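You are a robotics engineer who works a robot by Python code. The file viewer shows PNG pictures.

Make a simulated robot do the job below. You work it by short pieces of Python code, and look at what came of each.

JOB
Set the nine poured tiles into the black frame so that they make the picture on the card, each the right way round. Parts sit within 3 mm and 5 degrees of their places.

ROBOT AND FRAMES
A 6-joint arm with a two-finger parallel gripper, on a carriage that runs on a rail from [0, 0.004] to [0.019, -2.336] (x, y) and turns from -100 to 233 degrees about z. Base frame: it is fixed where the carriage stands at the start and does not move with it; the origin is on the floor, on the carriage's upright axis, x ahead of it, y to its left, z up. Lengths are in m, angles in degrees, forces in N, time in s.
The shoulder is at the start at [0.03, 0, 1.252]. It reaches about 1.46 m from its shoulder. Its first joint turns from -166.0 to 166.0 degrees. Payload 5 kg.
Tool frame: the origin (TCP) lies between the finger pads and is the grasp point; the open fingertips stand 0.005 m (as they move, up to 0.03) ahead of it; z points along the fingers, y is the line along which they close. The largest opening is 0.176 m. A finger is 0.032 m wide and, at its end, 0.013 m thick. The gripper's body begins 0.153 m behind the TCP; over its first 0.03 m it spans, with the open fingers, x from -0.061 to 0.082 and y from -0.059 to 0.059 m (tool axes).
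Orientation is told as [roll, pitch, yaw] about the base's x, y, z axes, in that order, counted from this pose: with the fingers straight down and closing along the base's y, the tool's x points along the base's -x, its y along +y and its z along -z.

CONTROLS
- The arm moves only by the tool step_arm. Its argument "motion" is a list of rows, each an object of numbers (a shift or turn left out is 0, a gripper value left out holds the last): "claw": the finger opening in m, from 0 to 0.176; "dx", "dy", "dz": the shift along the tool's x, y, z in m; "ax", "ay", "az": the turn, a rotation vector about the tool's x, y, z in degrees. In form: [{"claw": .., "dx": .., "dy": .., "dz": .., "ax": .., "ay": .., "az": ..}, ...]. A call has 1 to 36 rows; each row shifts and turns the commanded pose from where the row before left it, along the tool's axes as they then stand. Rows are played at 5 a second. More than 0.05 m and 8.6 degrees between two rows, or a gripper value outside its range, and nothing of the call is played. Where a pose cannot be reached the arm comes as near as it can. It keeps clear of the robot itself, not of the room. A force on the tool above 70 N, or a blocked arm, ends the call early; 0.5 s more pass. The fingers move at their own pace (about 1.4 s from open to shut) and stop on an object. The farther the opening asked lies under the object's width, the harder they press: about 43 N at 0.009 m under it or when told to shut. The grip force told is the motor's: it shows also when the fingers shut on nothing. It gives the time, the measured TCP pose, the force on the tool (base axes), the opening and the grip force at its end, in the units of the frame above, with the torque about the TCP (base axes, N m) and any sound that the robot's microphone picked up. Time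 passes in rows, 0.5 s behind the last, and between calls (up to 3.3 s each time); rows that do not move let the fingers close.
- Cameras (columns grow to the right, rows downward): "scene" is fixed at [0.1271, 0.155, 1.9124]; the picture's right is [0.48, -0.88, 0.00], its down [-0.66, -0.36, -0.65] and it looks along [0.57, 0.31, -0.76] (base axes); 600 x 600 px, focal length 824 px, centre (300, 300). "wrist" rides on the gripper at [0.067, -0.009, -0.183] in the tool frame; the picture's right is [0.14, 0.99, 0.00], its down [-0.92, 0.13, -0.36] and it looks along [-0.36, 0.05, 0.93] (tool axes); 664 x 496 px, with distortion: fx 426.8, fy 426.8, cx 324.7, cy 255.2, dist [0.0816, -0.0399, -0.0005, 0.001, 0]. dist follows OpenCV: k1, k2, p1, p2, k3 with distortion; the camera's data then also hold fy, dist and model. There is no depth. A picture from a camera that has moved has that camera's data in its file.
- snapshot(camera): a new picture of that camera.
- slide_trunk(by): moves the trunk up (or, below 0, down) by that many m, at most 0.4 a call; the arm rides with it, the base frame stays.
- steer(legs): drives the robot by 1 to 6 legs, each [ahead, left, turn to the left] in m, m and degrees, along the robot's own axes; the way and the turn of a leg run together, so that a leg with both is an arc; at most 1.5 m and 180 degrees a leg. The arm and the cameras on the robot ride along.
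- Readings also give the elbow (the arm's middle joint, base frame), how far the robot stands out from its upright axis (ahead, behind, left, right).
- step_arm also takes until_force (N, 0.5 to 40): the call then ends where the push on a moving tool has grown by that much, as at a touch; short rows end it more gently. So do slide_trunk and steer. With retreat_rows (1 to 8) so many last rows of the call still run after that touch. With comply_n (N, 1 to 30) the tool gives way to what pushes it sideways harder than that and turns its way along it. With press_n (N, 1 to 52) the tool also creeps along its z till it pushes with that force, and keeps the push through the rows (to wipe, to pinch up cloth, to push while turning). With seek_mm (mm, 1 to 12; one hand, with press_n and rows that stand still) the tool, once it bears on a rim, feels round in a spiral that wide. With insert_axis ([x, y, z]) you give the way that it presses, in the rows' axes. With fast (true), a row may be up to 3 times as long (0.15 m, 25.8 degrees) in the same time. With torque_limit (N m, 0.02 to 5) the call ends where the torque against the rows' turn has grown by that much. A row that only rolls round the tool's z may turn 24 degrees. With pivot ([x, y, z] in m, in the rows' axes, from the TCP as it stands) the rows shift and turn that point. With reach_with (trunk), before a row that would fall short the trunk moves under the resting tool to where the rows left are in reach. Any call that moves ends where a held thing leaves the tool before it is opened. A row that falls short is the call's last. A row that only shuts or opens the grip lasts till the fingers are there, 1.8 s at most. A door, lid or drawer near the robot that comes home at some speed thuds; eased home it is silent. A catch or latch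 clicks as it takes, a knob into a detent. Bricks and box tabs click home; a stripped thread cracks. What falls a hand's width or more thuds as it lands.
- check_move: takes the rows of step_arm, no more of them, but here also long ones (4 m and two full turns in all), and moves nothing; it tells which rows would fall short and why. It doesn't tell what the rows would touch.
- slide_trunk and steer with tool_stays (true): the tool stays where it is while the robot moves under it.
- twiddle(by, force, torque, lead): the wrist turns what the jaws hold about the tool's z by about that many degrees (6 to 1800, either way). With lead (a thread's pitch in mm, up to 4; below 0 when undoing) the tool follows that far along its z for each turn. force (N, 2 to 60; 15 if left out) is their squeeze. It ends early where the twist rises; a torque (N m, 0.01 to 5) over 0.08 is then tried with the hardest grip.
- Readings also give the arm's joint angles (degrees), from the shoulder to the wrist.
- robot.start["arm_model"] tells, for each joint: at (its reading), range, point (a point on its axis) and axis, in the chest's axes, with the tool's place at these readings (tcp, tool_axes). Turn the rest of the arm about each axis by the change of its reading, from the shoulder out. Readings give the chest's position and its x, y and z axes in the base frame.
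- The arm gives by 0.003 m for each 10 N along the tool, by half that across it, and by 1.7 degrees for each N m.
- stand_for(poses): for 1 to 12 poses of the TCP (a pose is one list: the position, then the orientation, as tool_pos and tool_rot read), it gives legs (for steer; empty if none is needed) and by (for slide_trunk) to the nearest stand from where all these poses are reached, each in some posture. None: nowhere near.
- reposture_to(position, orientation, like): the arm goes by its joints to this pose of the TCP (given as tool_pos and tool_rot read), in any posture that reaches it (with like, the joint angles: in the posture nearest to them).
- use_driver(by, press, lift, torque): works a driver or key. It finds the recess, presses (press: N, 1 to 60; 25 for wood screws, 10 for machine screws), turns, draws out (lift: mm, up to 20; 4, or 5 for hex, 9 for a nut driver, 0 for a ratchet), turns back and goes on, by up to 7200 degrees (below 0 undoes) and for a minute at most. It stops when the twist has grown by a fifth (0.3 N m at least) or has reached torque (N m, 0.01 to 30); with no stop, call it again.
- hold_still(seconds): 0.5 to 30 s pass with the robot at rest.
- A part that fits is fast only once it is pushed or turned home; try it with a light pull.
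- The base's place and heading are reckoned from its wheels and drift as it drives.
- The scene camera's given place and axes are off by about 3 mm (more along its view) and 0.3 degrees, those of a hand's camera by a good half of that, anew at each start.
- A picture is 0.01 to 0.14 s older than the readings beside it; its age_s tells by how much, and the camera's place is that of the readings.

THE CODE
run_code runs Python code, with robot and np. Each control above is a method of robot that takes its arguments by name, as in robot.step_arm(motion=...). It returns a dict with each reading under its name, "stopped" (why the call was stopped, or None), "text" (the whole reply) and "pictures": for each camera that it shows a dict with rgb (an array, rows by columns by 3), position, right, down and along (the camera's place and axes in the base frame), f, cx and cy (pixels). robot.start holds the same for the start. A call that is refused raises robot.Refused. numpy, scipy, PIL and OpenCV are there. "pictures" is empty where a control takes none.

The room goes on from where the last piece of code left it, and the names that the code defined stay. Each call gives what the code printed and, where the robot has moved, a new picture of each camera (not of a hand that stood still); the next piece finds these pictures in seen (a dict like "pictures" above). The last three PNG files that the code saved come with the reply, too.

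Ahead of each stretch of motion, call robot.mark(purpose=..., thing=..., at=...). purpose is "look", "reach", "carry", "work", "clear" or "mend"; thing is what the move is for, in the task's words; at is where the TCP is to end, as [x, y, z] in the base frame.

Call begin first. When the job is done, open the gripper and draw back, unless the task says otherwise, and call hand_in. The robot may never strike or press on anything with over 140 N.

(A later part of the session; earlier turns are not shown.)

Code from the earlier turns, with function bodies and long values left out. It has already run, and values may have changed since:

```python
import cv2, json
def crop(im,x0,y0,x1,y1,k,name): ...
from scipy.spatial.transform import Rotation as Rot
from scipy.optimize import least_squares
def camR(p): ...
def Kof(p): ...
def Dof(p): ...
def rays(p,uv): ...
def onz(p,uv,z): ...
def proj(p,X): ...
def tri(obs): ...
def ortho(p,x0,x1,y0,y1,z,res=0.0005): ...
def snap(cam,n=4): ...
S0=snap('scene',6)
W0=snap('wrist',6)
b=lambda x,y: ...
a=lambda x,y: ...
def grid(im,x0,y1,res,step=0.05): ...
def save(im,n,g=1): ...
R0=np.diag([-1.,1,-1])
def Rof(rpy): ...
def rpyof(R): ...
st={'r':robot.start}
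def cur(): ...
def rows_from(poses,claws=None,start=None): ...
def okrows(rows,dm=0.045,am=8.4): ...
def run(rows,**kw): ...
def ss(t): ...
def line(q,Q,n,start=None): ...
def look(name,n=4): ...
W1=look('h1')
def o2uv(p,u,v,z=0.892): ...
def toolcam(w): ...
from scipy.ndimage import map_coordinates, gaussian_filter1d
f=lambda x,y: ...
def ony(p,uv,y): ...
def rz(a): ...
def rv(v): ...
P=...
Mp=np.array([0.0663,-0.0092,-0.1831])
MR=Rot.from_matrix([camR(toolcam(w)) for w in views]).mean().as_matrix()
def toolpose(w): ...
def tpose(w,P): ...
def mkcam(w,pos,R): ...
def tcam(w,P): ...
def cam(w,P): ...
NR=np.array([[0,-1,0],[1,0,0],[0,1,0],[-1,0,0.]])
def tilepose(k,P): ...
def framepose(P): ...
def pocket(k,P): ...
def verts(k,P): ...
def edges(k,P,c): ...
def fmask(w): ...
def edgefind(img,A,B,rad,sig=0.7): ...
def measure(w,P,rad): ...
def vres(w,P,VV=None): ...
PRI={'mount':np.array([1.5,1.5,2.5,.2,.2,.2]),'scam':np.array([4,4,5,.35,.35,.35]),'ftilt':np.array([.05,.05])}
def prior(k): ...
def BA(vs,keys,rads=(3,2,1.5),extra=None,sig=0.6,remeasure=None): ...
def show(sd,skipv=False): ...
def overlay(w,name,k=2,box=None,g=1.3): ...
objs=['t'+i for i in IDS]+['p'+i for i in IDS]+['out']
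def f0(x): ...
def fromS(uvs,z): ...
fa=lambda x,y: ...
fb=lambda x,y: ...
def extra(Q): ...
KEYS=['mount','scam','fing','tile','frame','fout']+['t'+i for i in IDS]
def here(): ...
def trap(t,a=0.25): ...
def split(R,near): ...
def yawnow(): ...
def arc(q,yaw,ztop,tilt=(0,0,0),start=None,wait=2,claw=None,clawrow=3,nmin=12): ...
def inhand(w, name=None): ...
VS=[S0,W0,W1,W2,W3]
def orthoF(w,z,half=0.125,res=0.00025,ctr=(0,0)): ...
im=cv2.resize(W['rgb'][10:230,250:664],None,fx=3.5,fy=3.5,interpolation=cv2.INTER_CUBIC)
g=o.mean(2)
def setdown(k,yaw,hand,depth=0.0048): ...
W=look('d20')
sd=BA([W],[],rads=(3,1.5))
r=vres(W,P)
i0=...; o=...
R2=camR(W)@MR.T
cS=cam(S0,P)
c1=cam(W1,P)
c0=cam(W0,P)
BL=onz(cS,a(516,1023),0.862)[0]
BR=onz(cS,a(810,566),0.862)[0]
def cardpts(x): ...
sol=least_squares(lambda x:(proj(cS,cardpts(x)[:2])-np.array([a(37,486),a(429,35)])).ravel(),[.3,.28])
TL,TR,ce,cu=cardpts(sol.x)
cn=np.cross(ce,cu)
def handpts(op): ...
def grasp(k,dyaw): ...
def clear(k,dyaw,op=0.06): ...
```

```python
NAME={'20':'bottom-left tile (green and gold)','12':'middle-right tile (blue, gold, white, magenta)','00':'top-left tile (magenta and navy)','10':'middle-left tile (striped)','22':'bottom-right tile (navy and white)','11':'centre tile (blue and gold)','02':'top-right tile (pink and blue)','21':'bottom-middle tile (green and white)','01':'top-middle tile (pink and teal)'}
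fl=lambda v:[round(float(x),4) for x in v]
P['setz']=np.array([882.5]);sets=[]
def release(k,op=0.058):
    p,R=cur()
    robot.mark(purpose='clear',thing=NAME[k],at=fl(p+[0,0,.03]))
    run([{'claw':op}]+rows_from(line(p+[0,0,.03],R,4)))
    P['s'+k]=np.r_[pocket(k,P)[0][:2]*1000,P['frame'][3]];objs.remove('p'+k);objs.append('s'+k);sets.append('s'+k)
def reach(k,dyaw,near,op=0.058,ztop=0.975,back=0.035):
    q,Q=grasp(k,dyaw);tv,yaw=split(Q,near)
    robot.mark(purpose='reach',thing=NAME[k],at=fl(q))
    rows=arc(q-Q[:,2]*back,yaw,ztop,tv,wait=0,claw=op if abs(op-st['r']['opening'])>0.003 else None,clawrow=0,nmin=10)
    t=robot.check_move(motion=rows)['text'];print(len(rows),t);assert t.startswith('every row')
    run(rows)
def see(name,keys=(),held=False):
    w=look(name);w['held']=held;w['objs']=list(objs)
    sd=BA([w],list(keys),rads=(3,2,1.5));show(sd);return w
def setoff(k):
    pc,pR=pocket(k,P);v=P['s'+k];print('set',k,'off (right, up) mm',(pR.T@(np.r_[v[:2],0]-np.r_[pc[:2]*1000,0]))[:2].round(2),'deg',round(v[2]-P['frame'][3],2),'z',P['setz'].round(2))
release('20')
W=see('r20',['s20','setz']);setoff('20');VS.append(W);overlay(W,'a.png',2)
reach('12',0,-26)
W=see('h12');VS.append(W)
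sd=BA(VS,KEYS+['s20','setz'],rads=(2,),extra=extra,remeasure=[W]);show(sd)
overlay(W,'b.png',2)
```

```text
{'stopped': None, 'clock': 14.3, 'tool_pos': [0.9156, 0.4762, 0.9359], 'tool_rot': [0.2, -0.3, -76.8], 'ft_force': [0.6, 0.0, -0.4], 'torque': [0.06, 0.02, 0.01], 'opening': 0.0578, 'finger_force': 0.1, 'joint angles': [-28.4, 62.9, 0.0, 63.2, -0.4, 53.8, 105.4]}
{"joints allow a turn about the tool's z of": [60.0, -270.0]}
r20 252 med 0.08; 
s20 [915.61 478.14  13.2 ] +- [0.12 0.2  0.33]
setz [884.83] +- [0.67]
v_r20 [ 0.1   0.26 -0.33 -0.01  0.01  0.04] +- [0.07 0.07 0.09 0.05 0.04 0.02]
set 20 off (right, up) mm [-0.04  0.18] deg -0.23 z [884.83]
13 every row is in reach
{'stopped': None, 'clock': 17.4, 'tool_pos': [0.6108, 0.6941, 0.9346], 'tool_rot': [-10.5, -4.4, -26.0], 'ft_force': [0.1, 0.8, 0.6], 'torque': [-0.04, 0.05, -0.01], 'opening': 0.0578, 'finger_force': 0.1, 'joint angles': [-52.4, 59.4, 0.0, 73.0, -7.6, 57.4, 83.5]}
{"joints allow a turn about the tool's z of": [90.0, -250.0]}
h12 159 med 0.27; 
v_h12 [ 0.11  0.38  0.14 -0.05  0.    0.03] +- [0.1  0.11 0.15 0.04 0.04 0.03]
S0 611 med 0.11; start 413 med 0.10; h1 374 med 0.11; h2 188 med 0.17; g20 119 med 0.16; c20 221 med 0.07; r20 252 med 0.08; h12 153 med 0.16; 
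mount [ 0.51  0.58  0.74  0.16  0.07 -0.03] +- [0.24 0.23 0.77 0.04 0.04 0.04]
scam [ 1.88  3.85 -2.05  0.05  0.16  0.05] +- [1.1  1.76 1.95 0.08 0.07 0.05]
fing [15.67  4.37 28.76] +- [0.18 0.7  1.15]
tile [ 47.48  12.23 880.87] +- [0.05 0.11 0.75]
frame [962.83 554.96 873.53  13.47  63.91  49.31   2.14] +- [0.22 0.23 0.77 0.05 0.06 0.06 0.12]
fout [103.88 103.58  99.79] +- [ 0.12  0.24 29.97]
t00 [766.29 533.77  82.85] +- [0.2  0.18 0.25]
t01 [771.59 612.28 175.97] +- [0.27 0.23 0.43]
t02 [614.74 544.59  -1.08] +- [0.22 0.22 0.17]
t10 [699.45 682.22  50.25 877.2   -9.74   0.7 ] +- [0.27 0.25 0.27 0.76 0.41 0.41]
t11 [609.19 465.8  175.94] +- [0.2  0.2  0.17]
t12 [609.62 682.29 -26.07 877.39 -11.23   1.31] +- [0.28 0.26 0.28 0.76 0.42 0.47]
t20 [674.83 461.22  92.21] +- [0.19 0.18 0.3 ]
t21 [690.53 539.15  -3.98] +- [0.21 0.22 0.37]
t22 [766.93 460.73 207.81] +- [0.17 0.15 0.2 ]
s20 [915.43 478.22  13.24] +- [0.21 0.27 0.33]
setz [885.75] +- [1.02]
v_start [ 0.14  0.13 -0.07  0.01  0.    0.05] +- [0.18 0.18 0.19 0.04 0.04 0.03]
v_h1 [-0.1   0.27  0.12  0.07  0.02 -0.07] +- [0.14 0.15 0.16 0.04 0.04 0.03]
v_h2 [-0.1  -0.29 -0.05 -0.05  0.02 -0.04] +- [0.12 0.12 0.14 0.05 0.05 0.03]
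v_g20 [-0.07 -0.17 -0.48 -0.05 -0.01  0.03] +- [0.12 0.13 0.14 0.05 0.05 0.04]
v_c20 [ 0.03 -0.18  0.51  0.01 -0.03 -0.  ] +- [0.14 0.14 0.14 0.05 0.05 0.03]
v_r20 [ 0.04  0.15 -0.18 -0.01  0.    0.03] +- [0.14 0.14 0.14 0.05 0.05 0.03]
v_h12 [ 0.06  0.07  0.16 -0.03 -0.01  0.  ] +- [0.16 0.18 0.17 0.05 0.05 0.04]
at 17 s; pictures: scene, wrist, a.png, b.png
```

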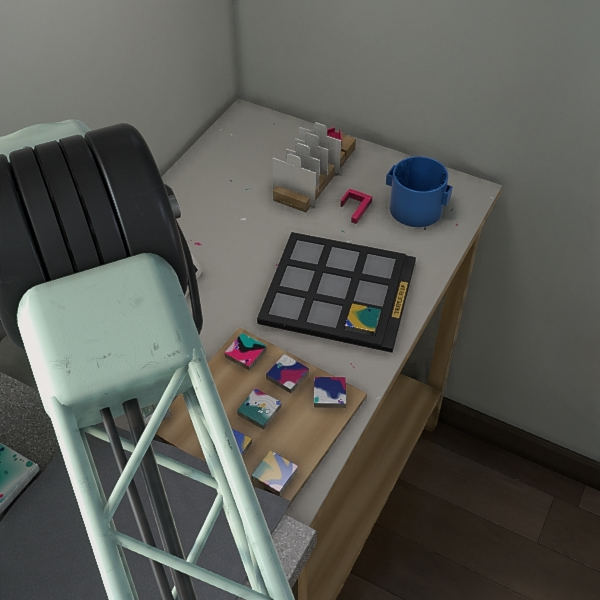

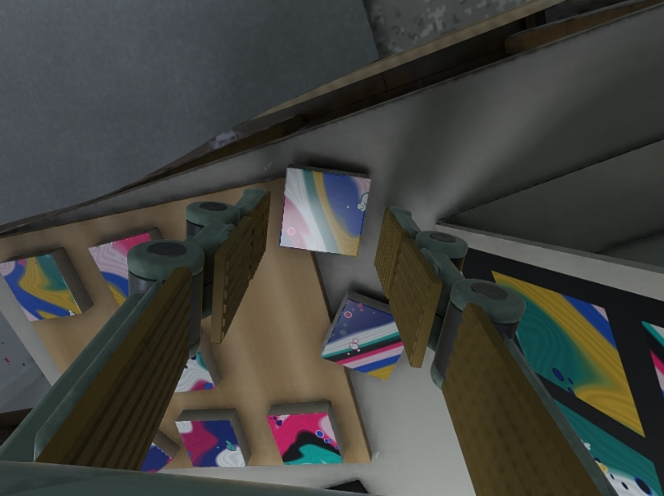

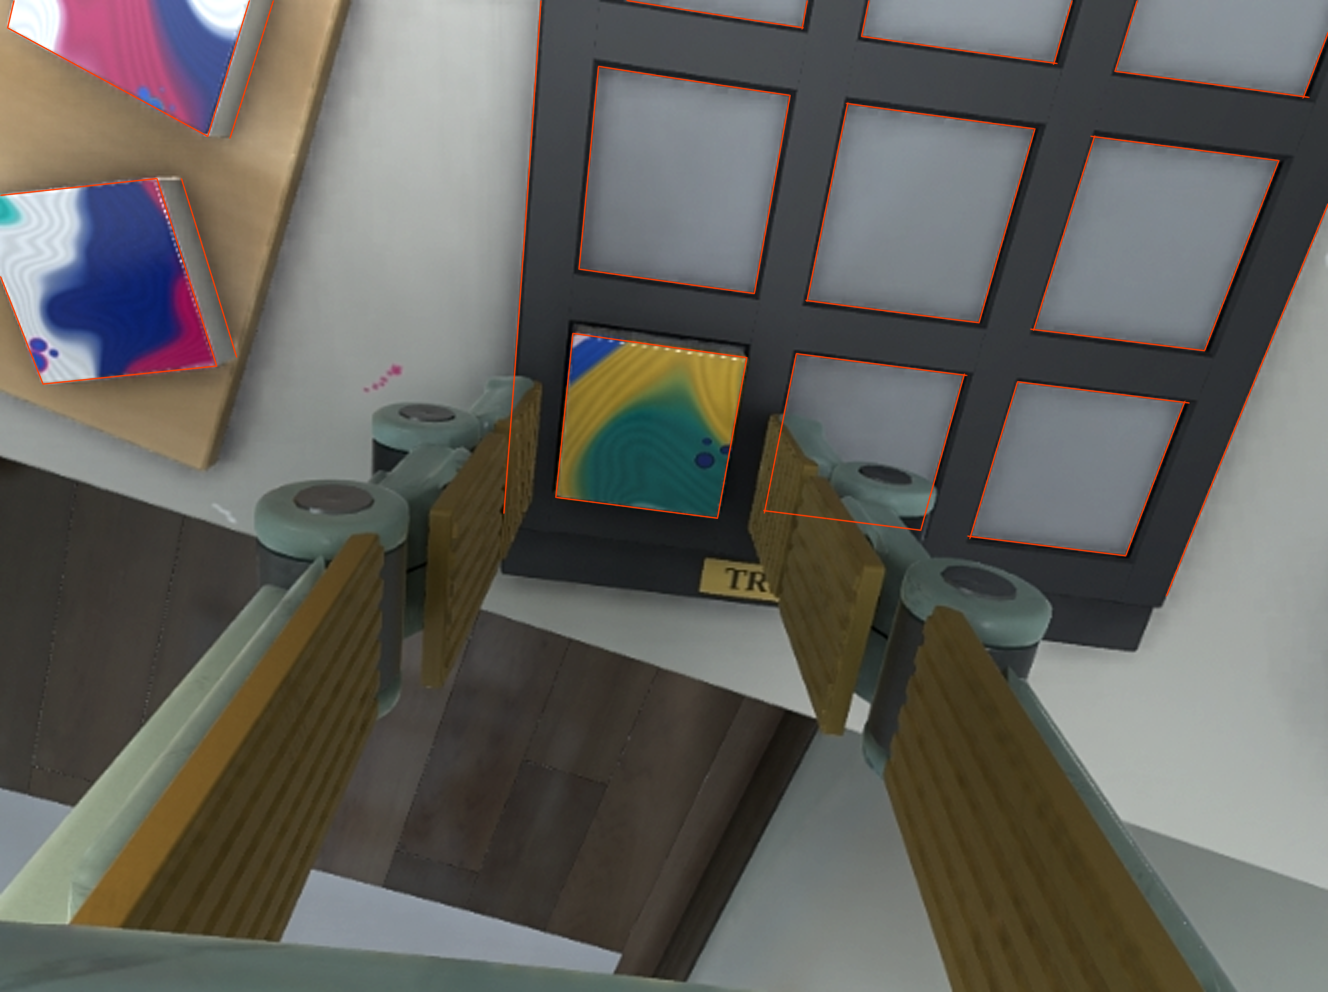

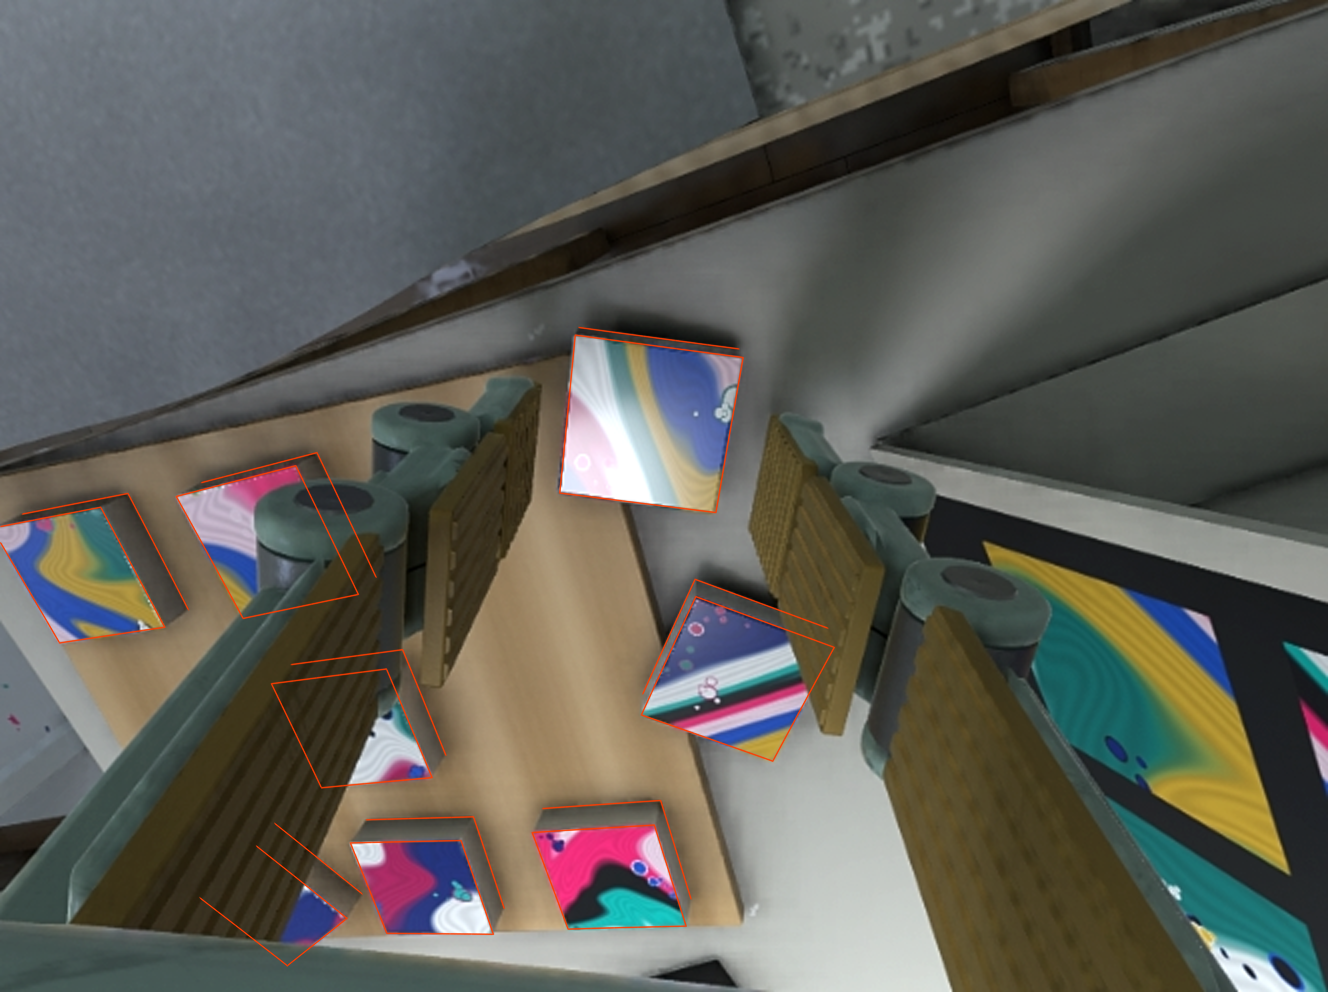

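```python
def scenelook(name,skip=(),polys=()):
    s_=snap('scene');s_['name']=name;s_['objs']=[o for o in objs if o not in skip];s_['polys']=list(polys);return s_
S2=scenelook('S2',skip=['t12','t10','t02']);VS.append(S2)
sd=BA(VS,KEYS+['s20','setz'],rads=(2,1.5),extra=extra,remeasure=[S2]);setoff('20');print(P['frame'].round(2))
overlay(S2,'c.png',6,(250,220,430,360),1.6)
def grip(k,dyaw):
    q,Q=grasp(k,dyaw);s0=here()
    r=run(rows_from(line(q,Q,5,s0),start=s0)+[{'claw':0.042}])
    assert r['stopped'] is None and 0.045<r['opening']<0.050 and r['finger_force']>12
    objs.remove('t'+k);return see('g'+k,held=True)
def carry(k,yaw,ztop=0.96,wait=2):
    pc,pR=pocket(k,P)
    robot.mark(purpose='carry',thing=NAME[k],at=fl([pc[0],pc[1],0.9055]))
    rows=arc([pc[0],pc[1],0.928],yaw,ztop,wait=wait);t=robot.check_move(motion=rows)['text'];print(len(rows),t);assert t.startswith('every row')
    run(rows);w=see('c'+k,held=True);VS.append(w);inhand(w,'b.png');return w
W=grip('12',0);inhand(W,'a.png')
W=carry('12',P['frame'][3],0.965)
```

```text
S0 611 med 0.10; start 413 med 0.09; h1 374 med 0.11; h2 188 med 0.17; g20 119 med 0.16; c20 221 med 0.07; r20 252 med 0.07; h12 153 med 0.17; S2 486 med 0.10; 
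set 20 off (right, up) mm [-0.08  0.11] deg -0.33 z [884.84]
[962.82 554.96 873.52  13.46  63.91  49.32   2.09]
{'stopped': None, 'clock': 19.4, 'tool_pos': [0.6113, 0.6862, 0.9001], 'tool_rot': [-10.8, -3.7, -25.7], 'ft_force': [-0.3, -0.4, 0.0], 'torque': [0.04, 0.04, -0.01], 'opening': 0.048, 'finger_force': 21.4, 'joint angles': [-52.0, 61.0, 0.0, 74.0, -7.1, 54.9, 82.5]}
{"joints allow a turn about the tool's z of": [90.0, -250.0]}
g12 85 med 0.15; 
v_g12 [ 0.02  0.04  0.17 -0.03 -0.04 -0.02] +- [0.12 0.11 0.14 0.04 0.05 0.04]
in hand x,y,th,z,tilt [  0.39   0.24  -0.02 -24.17   0.33   0.15] 99 0.23
17 would fall short: row 15, 16, 17 (row 15: the arm is stretched; short by 0.019 m and 2.0 degrees; no clear posture reaches the last pose from here; it does with the tool turned by [26.0, -16.0, 0.0] degrees about the base axes; with reach_with the robot looks for a place from which the rows are in reach)
Traceback (most recent call last):
  File "code16", line 18, in <module>
    W=carry('12',P['frame'][3],0.965)
  File "code16", line 15, in carry
    rows=arc([pc[0],pc[1],0.928],yaw,ztop,wait=wait);t=robot.check_move(motion=rows)['text'];print(len(rows),t);assert t.startswith('every row')
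                                                                                                                       ~~~~~~~~~~~~^^^^^^^^^^^^^
AssertionError
at 19 s; pictures: scene, wrist, c.png, a.png
```

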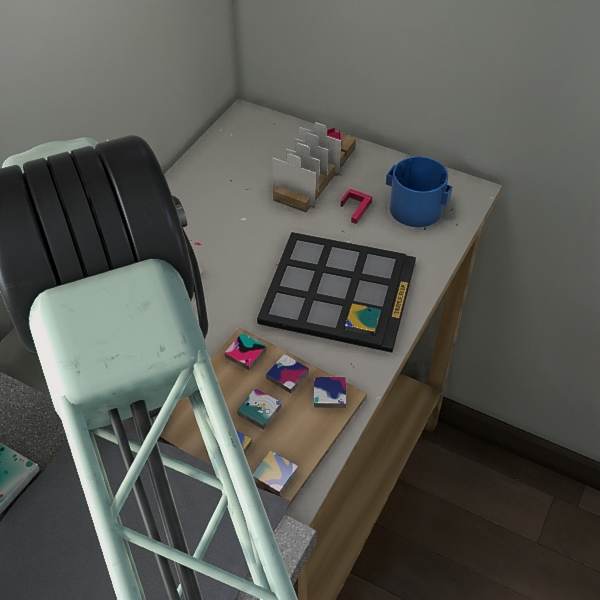

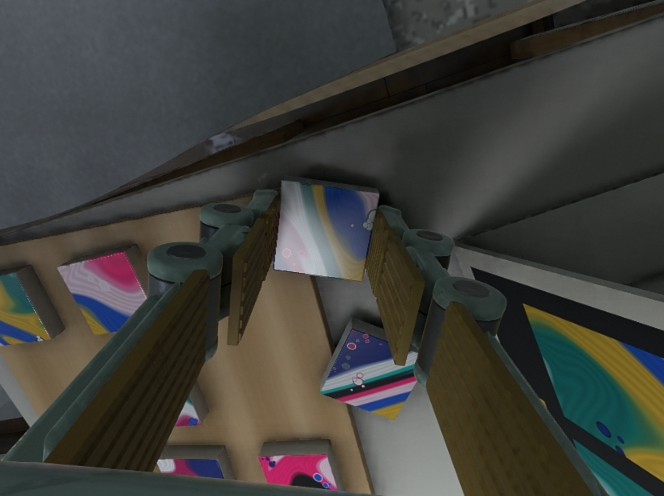

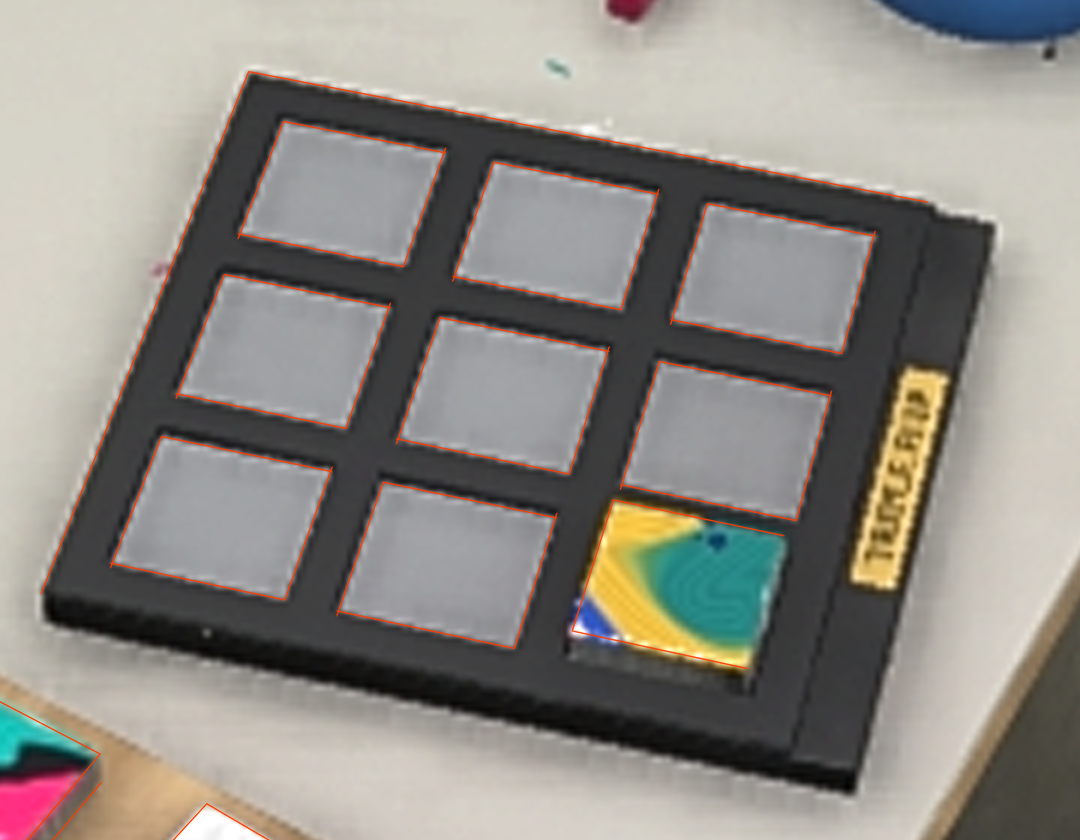

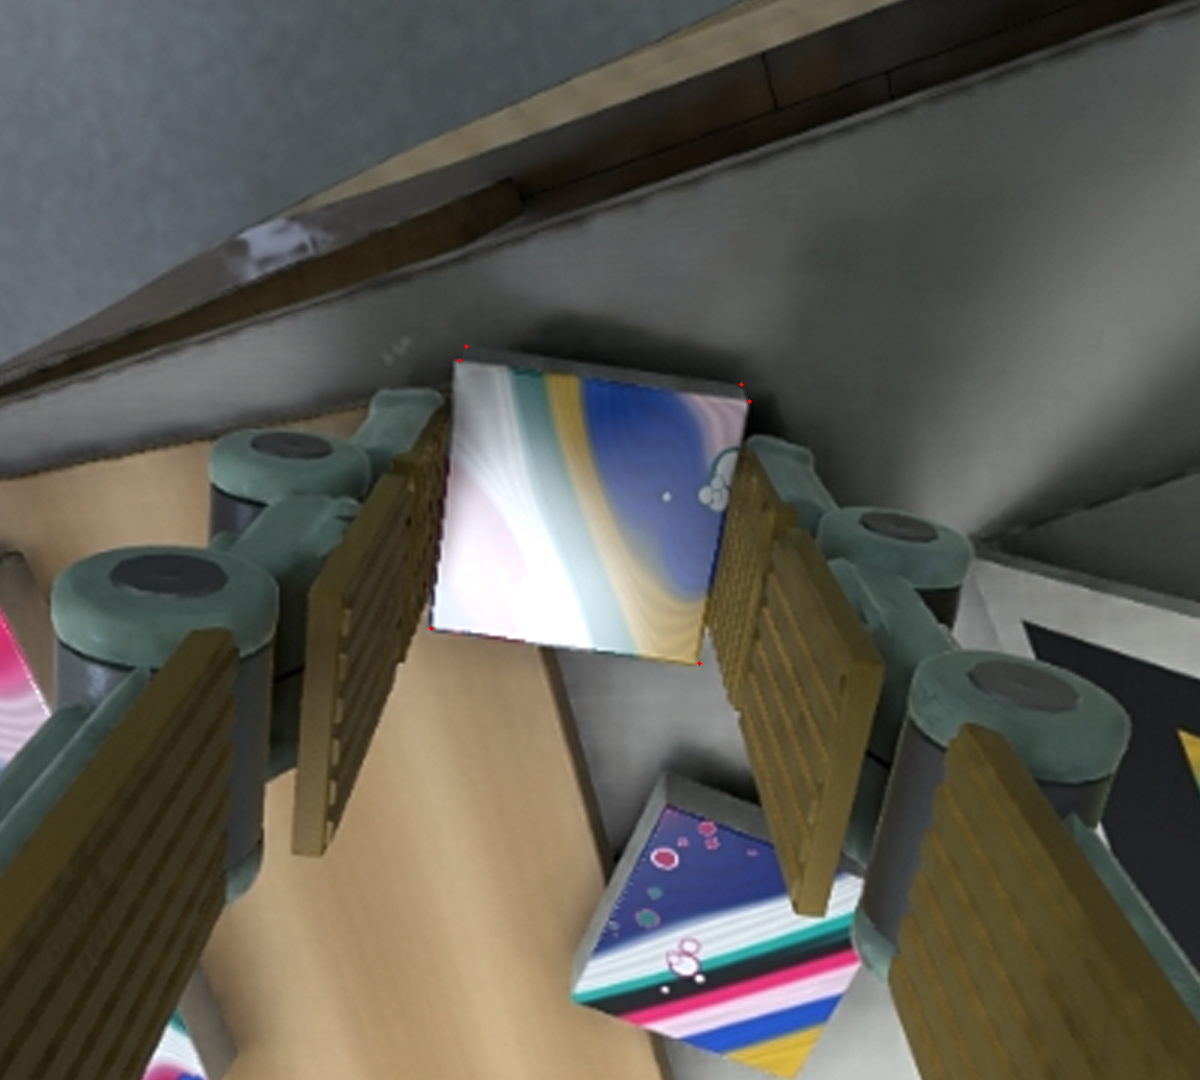

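```python
TIP=0.0295
PLAN={'12':(0,10),'00':(0,0),'10':(-90,0),'22':(180,8),'11':(0,0),'02':(0,12),'21':(0,0),'01':(0,5)}
def rel(k):
    dyaw,lean=PLAN[k];Q=rv([0,-lean,0])@rz(dyaw)@R0;sl=np.sin(np.radians(lean))
    dc=min(0.0068,0.0078-0.016*sl)
    return np.array([0.012*sl,0,-dc])-Q[:,2]*TIP,Q
def grasp(k,dyaw=None):
    c,R=tilepose('t'+k,P);p,Q=rel(k);return c+R@p,R@Q
SETZ=0.883
def placepose(k,pq=None,off=(0,0)):
    c,R=pocket(k,P);c=c+R@[off[0],off[1],0];c[2]=SETZ;p,Q=pq if pq is not None else rel(k);return c+R@p,R@Q
AM=robot.start['arm_model']
def fk(j):
    R=np.eye(3);t=np.zeros(3)
    for a0,a_,pt,ax in zip(AM['at'],j,AM['point'],AM['axis']):
        Ri=rv(np.array(ax)*(a_-a0));t=t+R@(np.array(pt)-Ri@pt);R=R@Ri
    return R@AM['tcp']+t+np.array(st['r']['chest position']),R@np.array(AM['tool_axes']).T
def ik(q,Q,yaw):
    az=np.degrees(np.arctan2(q[1],q[0]-.03))
    def f_(x):
        p,R=fk(np.insert(x,2,0));return np.r_[(p-q)*1000,Rot.from_matrix(R@Q.T).as_rotvec(degrees=True)*5]
    s_=least_squares(f_,[-az,65,60,0,55,az-yaw]);return s_.x.round(1),round(np.linalg.norm(s_.fun),2)
for k,(y0,y1) in {'12':(-26,13),'00':(83,13),'10':(-39,-77),'22':(28,193),'11':(176,13),'02':(-1,13),'21':(-4,13),'01':(176,13)}.items():
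    print(k,'pick',*ik(*grasp(k),y0),'place',*ik(*placepose(k),y1))
for k in('12','02','22'):clear(k,0,0.058)
print(robot.stand_for(poses=[fl(np.r_[placepose(k)[0],rpyof(placepose(k)[1])]) for k in PLAN])['text'])
q,Q=placepose('12');tv,yaw=split(Q,13)
print(robot.check_move(motion=arc(q,yaw,0.965,tv))['text'])
q,Q=placepose('02');tv,yaw=split(Q,13)
print(robot.check_move(motion=arc(q,yaw,0.965,tv))['text'])
q,Q=placepose('22');q0,Q0=grasp('22')
print(robot.check_move(motion=rows_from([(q0,Q0),((q0+q)/2+[0,0,.05],Rof([0,0,110])),(q,Q)]))['text'])
```

```text
12 pick [-55.6  60.7  76.1 -19.   53.4  93.4] 0.0 place [-30.7  74.8  38.3  -3.5  57.4  18.9] 0.0
00 pick [-36.   57.2  82.3  -0.   40.5 -46.8] 0.0 place [-35.2  68.8  52.5  -0.   58.7  21.7] 0.0
10 pick [-47.8  65.   63.6  -7.   59.4  91.5] 0.0 place [-31.9  66.4  58.4  -0.   55.2 108.4] 0.0
22 pick [-31.8  57.9  80.8   0.7  49.3   3.5] 0.0 place [ -27.3   73.8   40.5   -2.3   57.9 -165.1] 0.0
11 pick [ -38.9   48.3  108.2   -0.    23.5 -137.1] 0.0 place [-30.8  74.1  39.5  -0.   66.4  17.3] 0.0
02 pick [-46.9  49.  107.4 -30.3  17.8  76.4] 0.0 place [-34.1  76.7  34.   -5.   58.2  22.9] 0.0
21 pick [-39.3  53.8  91.8  -0.   34.4  43.2] 0.0 place [-27.5  71.5  45.8  -0.   62.7  14.1] 0.0
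01 pick [ -38.4   62.9   67.8    4.2   53.1 -140.2] 0.0 place [-34.5  72.9  42.5  -2.1  59.9  22. ] 0.0

 12 0 [0.6074 0.6883 0.9008] [-11.  -13.5 -23.8]
   tip card 0.025 minx 0.575 at z 0.905 minz 0.8606
   knuckle card 0.017 minx 0.564 at z 0.931 minz 0.8833
   link card 0.026 minx 0.546 at z 1.050 minz 0.9242
   body card 0.051 minx 0.475 at z 1.131 minz 1.0167
   cam card 0.105 minx 0.476 at z 1.093 minz 1.0368
   wrist card 0.065 minx 0.461 at z 1.279 minz 1.1100

 02 0 [0.6111 0.5447 0.9052] [  0.  -12.   -1.1]
   tip card 0.156 minx 0.595 at z 0.902 minz 0.8726
   knuckle card 0.148 minx 0.587 at z 0.926 minz 0.8985
   link card 0.165 minx 0.561 at z 1.048 minz 0.9406
   body card 0.218 minx 0.478 at z 1.133 minz 1.0378
   cam card 0.275 minx 0.467 at z 1.100 minz 1.0507
   wrist card 0.256 minx 0.458 at z 1.282 minz 1.1352
   near t11 0.0121

 22 0 [0.7691 0.4619 0.9045] [-0.   8.  27.8]
   tip card 0.250 minx 0.732 at z 0.877 minz 0.8725
   knuckle card 0.238 minx 0.727 at z 0.904 minz 0.8990
   link card 0.245 minx 0.732 at z 0.947 minz 0.9416
   body card 0.274 minx 0.689 at z 1.067 minz 1.0475
   cam card 0.358 minx 0.695 at z 1.087 minz 1.0798
   wrist card 0.304 minx 0.706 at z 1.162 minz 1.1423
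   near t00 0.0035
legs: None
by: None
every row is in reach
every row is in reach
every row is in reach
at 19 s; pictures: scene, wrist
```

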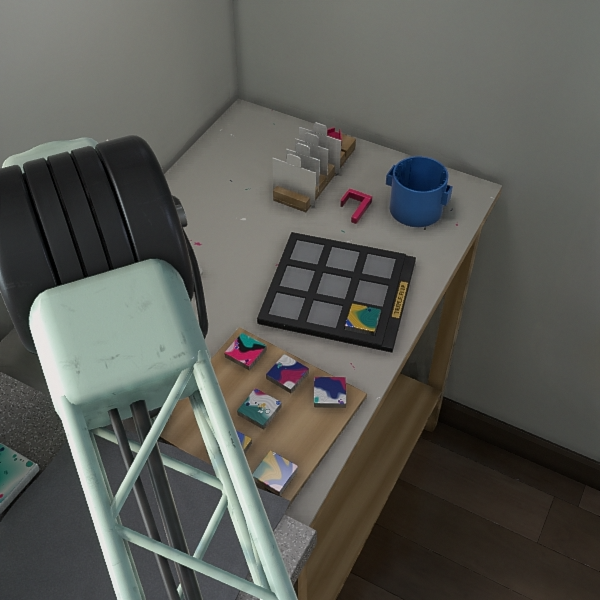

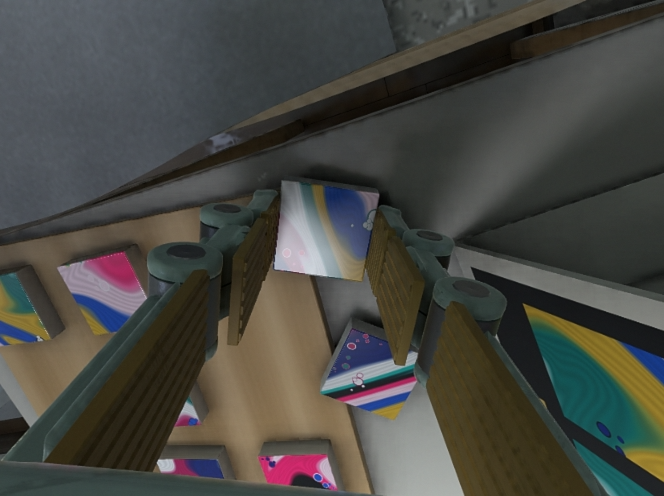

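```python
def inhand(w,k,name=None,x_0=None,pri=(2,.4,.4,.5,.5,1.0)):
    # tile pose against its planned place in the hand (tile axes): x,y,turn,z,tilt x,tilt y
    p,Q=rel(k);c=tcam(w,P);v=mkcam({a_:w[a_] for a_ in('rgb','f','fy','cx','cy','dist')},p+Q@c['position'],Q@camR(c));img=w['rgb'].astype(float)
    x_0=np.zeros(6) if x_0 is None else x_0;x=x_0.copy()
    def V(x): Z=dict(P);Z['th']=x;return verts('th',Z)[0]
    E=[(0,1),(1,2),(2,3),(3,0)];far=int(np.argmin(NR@Q[:,0]));near=(far+2)%4
    for rad,EE in((4,[E[far]]),(1.75,E),(1.5,E)):
        O=[];vv=V(x)
        for i,j in EE:
            t=np.linspace(.06,.94,20) if i in(far,near) else np.array([.04,.08,.12,.88,.92,.96])
            X=vv[i]+t[:,None]*(vv[j]-vv[i]);uv,n,ok=edgefind(img,proj(v,X),proj(v,X+.01*(vv[j]-vv[i])),rad)
            O+=[(i,j,a_,*u,*nn) for a_,u,nn in zip(t[ok],uv[ok],n[ok])]
        O=np.array(O)
        if len(O)<3: continue
        def fun(x):
            vv=V(x);a_=vv[O[:,0].astype(int)];r=((proj(v,a_+O[:,2:3]*(vv[O[:,1].astype(int)]-a_))-O[:,3:5])*O[:,5:7]).sum(1)
            return np.r_[np.sign(r)*np.sqrt(np.log1p((r/.7)**2))*.6,(x-x_0)/(np.array(pri) if PLAN[k][0]%180==0 else np.array(pri)[[1,0,2,3,5,4]])]
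        x=least_squares(fun,x).x
    print('in hand x,y,turn,z,tilts',x.round(2),len(O),np.median(abs(fun(x)[:-6])).round(2))
    if name:
        z=3;im=cv2.resize(np.clip(w['rgb']*1.4,0,255).astype(np.uint8),None,fx=z,fy=z,interpolation=cv2.INTER_CUBIC)
        for u in proj(v,V(x)[[0,1,2,3,near+4,(near+1)%4+4]]): cv2.circle(im,tuple(np.int32((u+.5)*z)),2,(255,0,0),-1)
        save(im[90*z:370*z,160*z:500*z],name)
    return x
def pq_from(k,x):
    Z=dict(P);Z['th']=x;c_,R_=tilepose('th',Z);p,Q=rel(k);return R_.T@(p-c_),R_.T@Q
def x_from_pose(k):
    # where the tile lay, seen from the pose really reached; the jaws centre and square it
    c,R=tilepose('t'+k,P);q,Q=here();p,Qr=rel(k);Rn=Q@Qr.T;cn=q-Rn@p
    d=Rn.T@(c-cn)*1000;a_=Rot.from_matrix(Rn.T@R).as_rotvec(degrees=True);print('by pose',d.round(2),a_.round(2))
    return np.array([d[0],0,0,d[2],0,a_[1]]) if PLAN[k][0]%180==0 else np.array([0,d[1],0,d[2],a_[0],0])
q,Q=grasp('12');s0=here()
robot.mark(purpose='mend',thing=NAME['12'],at=fl(q))
run([{'claw':0.056}]+rows_from(line(q,Q,5,s0),start=s0)+[{'claw':0.042}])
W=see('g12b',held=True);X0=x_from_pose('12');XH=inhand(W,'12','a.png',X0)
```

```text
{'stopped': None, 'clock': 22.0, 'tool_pos': [0.6069, 0.6902, 0.9016], 'tool_rot': [-11.0, -13.8, -23.7], 'ft_force': [0.0, 0.5, 1.9], 'torque': [-0.07, -0.04, 0.0], 'opening': 0.048, 'finger_force': 21.2, 'joint angles': [-55.7, 60.7, 0.0, 76.2, -19.3, 53.3, 93.7]}
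{"joints allow a turn about the tool's z of": [80.0, -260.0]}
g12b 114 med 0.22; 
v_g12b [ 0.3  -0.55  0.24 -0.03 -0.07 -0.02] +- [0.13 0.12 0.14 0.04 0.04 0.04]
by pose [ 0.98 -0.52 -0.77] [ 0.03  0.25 -0.04]
in hand x,y,turn,z,tilts [ 1.47  0.14  0.2  -0.94 -0.09  1.16] 48 0.31
at 22 s; pictures: scene, wrist, a.png
```

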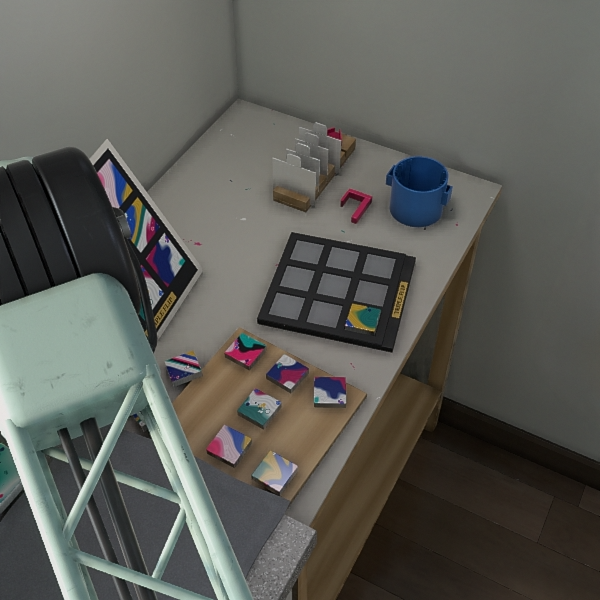

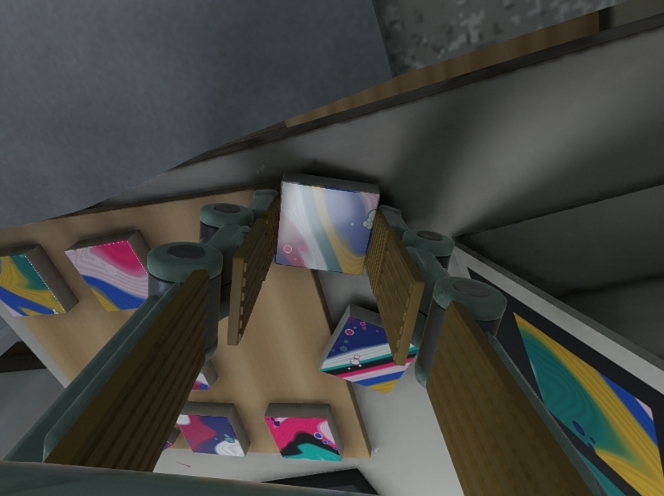

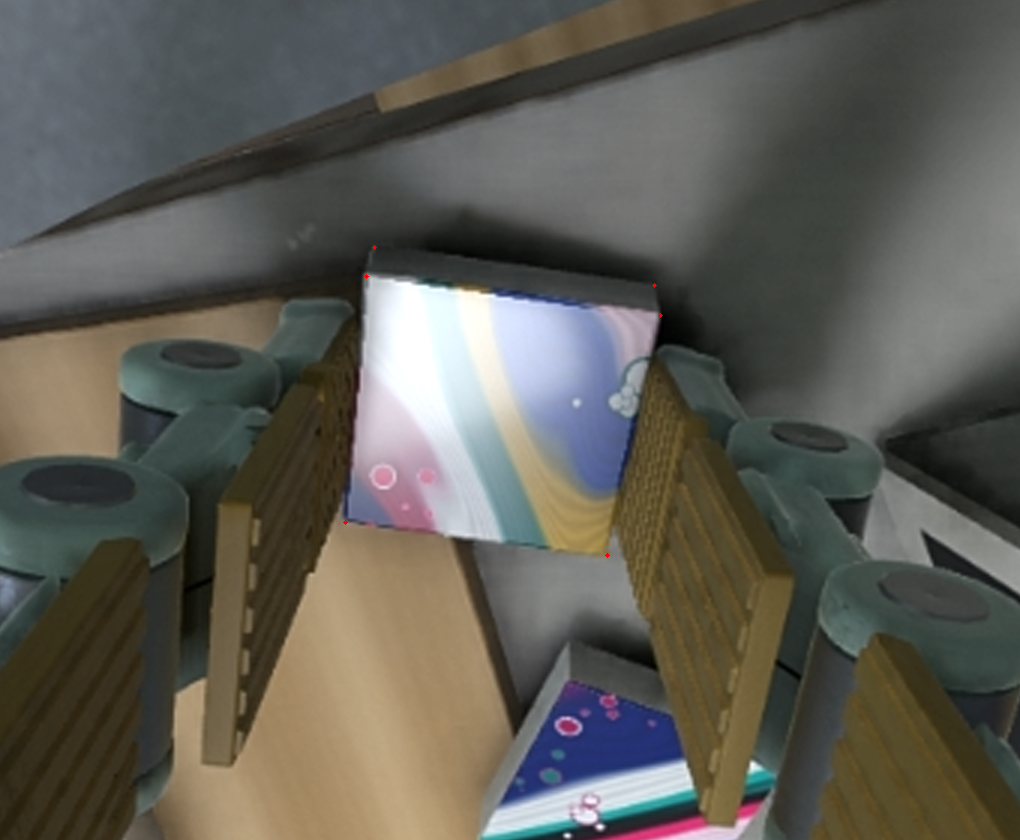

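```python
def carry(k,near,ztop=0.96,wait=2,off=(0,0)):
    global XH
    x=(XH+X0)/2
    q,Q=placepose(k,pq_from(k,x),off);tv,yaw=split(Q,near)
    rows=arc(q+[0,0,.022],yaw,ztop,tv,wait=wait);t=robot.check_move(motion=rows)['text'];print(len(rows),t);assert t.startswith('every row')
    robot.mark(purpose='carry',thing=NAME[k],at=fl(q))
    run(rows);w=see('c'+k,held=True);VS.append(w);XH=inhand(w,k,'b.png',X0);overlay(w,'c.png',2);tileat(k);return w
def tileat(k):
    q,Q=here();p,Qr=pq_from(k,XH);Rn=Q@Qr.T;cn=q-Rn@p;pc,pR=pocket(k,P)
    print('tile vs pocket mm',(pR.T@(cn-pc)*1000).round(2),'top z %.4f'%cn[2],'rot',Rot.from_matrix(pR.T@Rn).as_rotvec(degrees=True).round(2))
W=carry('12',13,0.968)
```

```text
17 every row is in reach
{'stopped': None, 'clock': 25.9, 'tool_pos': [1.0206, 0.5664, 0.9259], 'tool_rot': [0.3, -10.4, 12.9], 'ft_force': [-1.4, 0.1, -0.2], 'torque': [0.01, -0.05, -0.01], 'opening': 0.048, 'finger_force': 21.4, 'joint angles': [-30.6, 72.9, 0.0, 40.6, -3.5, 56.5, 19.3]}
{"joints allow a turn about the tool's z of": [150.0, -190.0]}
c12 156 med 0.17; 
v_c12 [-0.79 -0.15  0.09 -0.05  0.05 -0.01] +- [0.06 0.07 0.1  0.05 0.05 0.03]
in hand x,y,turn,z,tilts [ 0.87 -0.09 -0.04 -0.61  0.08 -0.21] 49 0.16
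tile vs pocket mm [-2.06 -2.31 27.65] top z 0.9012 rot [ 0.31 -0.48 -0.57]
at 26 s; pictures: scene, wrist, b.png, c.png
```

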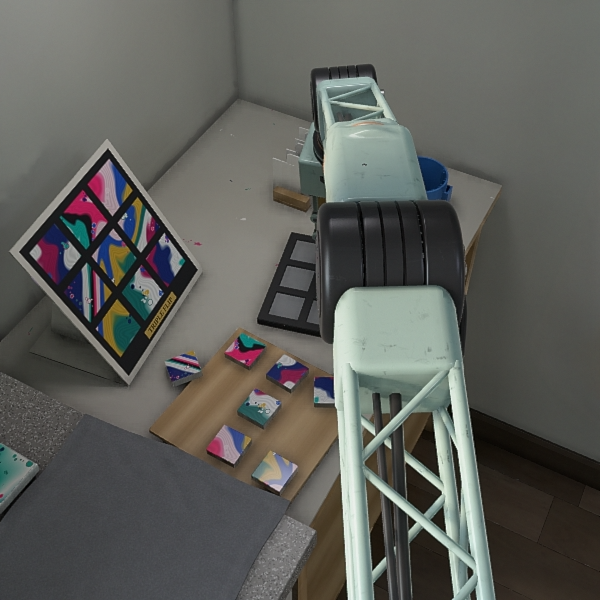

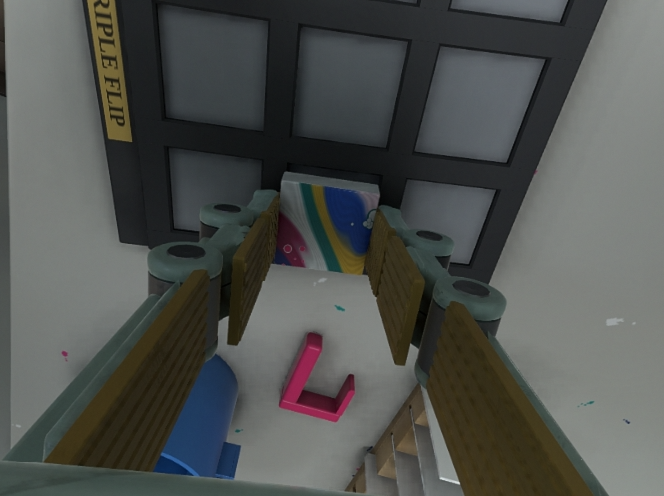

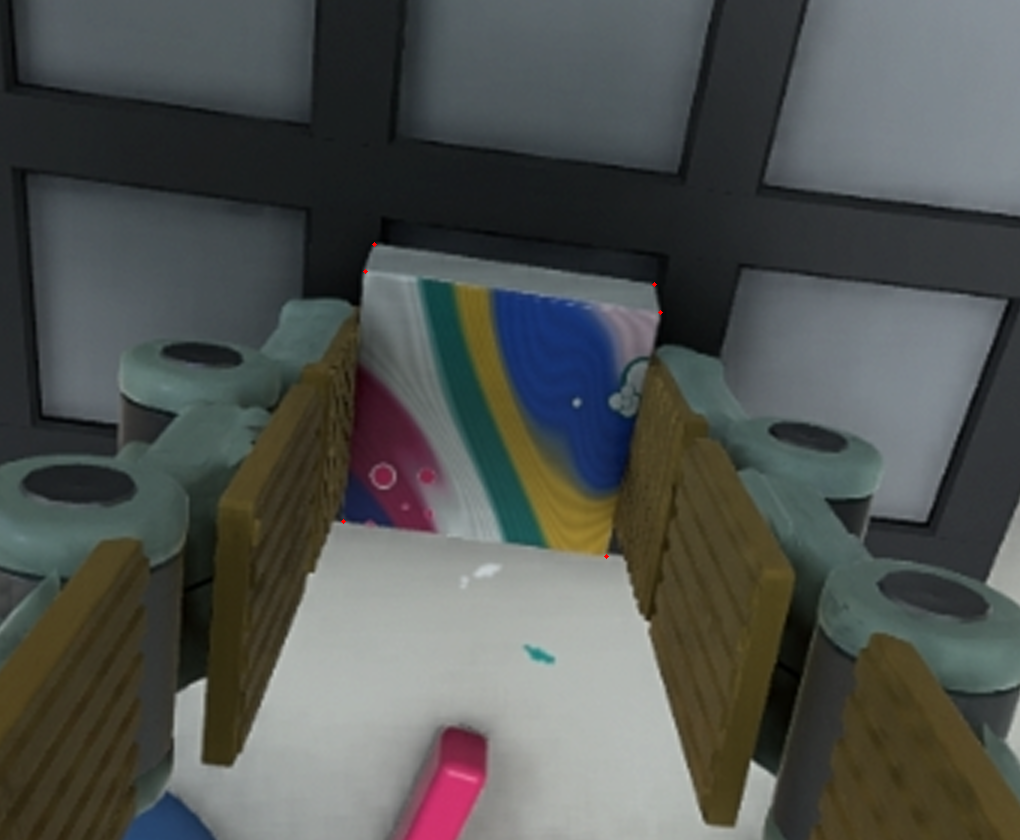

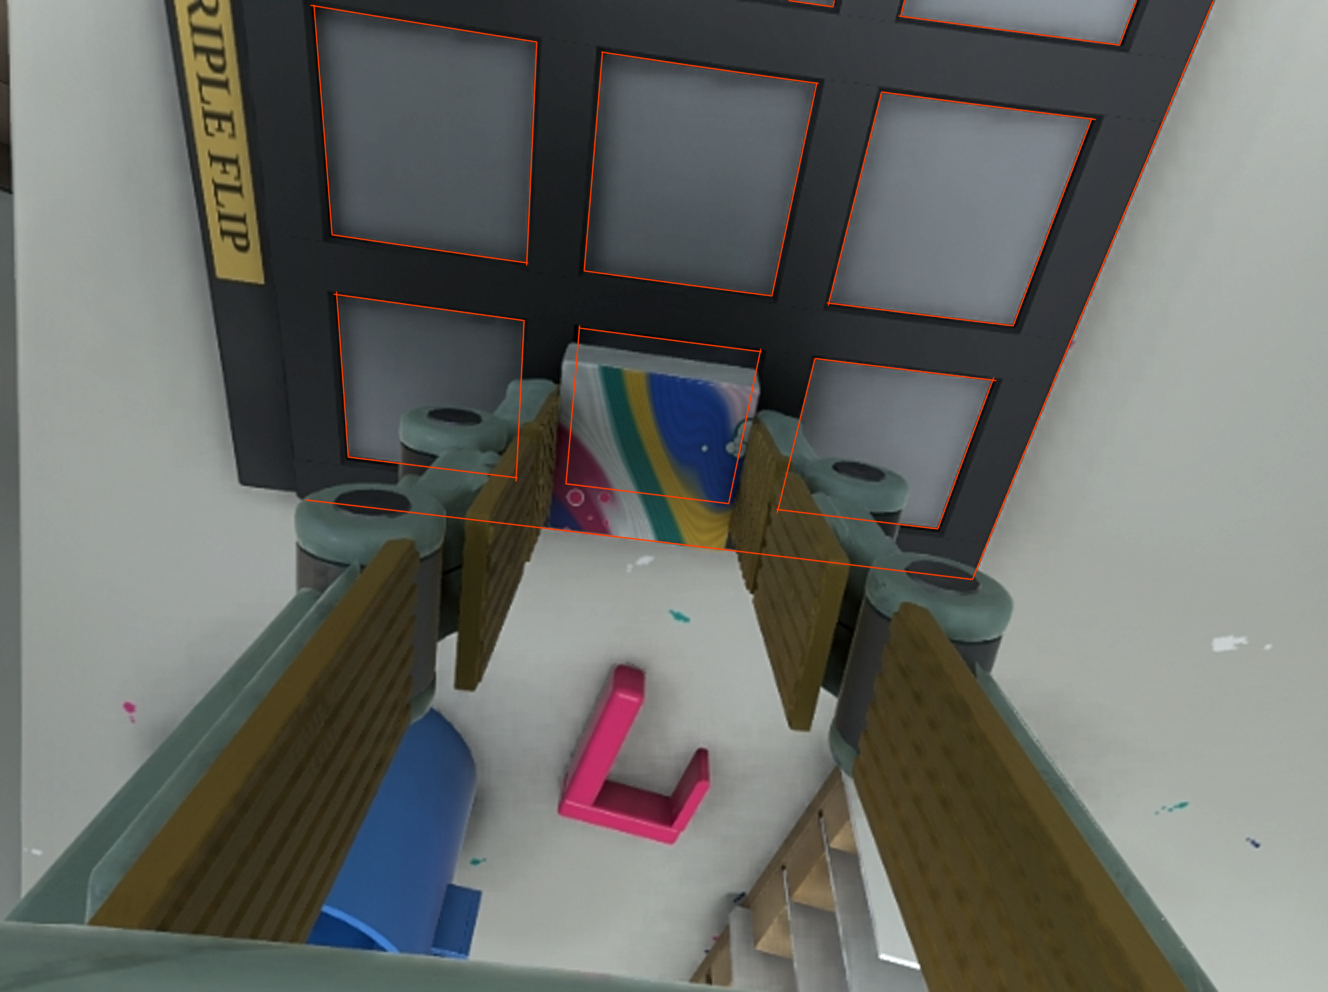

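```python
def prior(k): return np.array([.5,.5,.4,.08,.08,.08]) if k[:2]=='v_' else PRI.get(k)
show(BA([W],[],rads=(1.5,)));tileat('12')
def setdown(k,off=(0,0),over=0.002):
    global XH
    x=(XH+X0)/2;q,Q=placepose(k,pq_from(k,x),off);q=q-[0,0,over];s0=here()
    h=s0[0][2]-q[2];v=Rot.from_matrix(Q@s0[1].T).as_rotvec();po=[]
    hs=list(np.linspace(h,0.0075,5)[1:])+[0.0055,0.0035,0.002,0.001,0]
    for i,d in enumerate(hs):
        t=ss((i+1)/3);p=s0[0]+(q-s0[0])*t;p[2]=q[2]+d;po.append((p,Rot.from_rotvec(v*t).as_matrix()@s0[1]))
    print('aim',q.round(4))
    run(rows_from(po,start=s0),until_force=3.5)
    w=see('d'+k,held=True);XH=inhand(w,k,'b.png',X0);tileat(k);return w
W=setdown('12')
```

```text
c12 156 med 0.15; 
v_c12 [-0.87 -0.14  0.19 -0.06 -0.   -0.03] +- [0.08 0.09 0.12 0.06 0.07 0.03]
tile vs pocket mm [-2.12 -2.3  27.75] top z 0.9013 rot [ 0.28 -0.53 -0.58]
aim [1.0211 0.569  0.9057]
{'stopped': "stopped in row 9: the force on the tool changed by as much as was asked; the commanded pose now lies on the row's line, as far along as the tool got", 'clock': 28.1, 'tool_pos': [1.0222, 0.5697, 0.9078], 'tool_rot': [0.1, -10.2, 13.9], 'ft_force': [0.0, -0.2, 0.9], 'torque': [-0.02, 0.01, 0.03], 'opening': 0.048, 'finger_force': 21.5, 'joint angles': [-30.7, 74.4, 0.0, 39.2, -3.3, 56.4, 18.3]}
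{"joints allow a turn about the tool's z of": [150.0, -190.0], 'stopped in row 9': "the force on the tool changed by as much as was asked; the commanded pose now lies on the row's line, as far along as the tool got"}
d12 144 med 0.13; 
v_d12 [-0.29 -0.12  0.02 -0.02 -0.02 -0.05] +- [0.06 0.07 0.1  0.06 0.07 0.03]
in hand x,y,turn,z,tilts [ 0.92 -0.1  -0.03 -0.55  0.03 -0.63] 49 0.13
tile vs pocket mm [ 0.35  0.48 10.52] top z 0.8840 rot [ 0.1  -0.84  0.41]
at 28 s; pictures: scene, wrist, b.png
```

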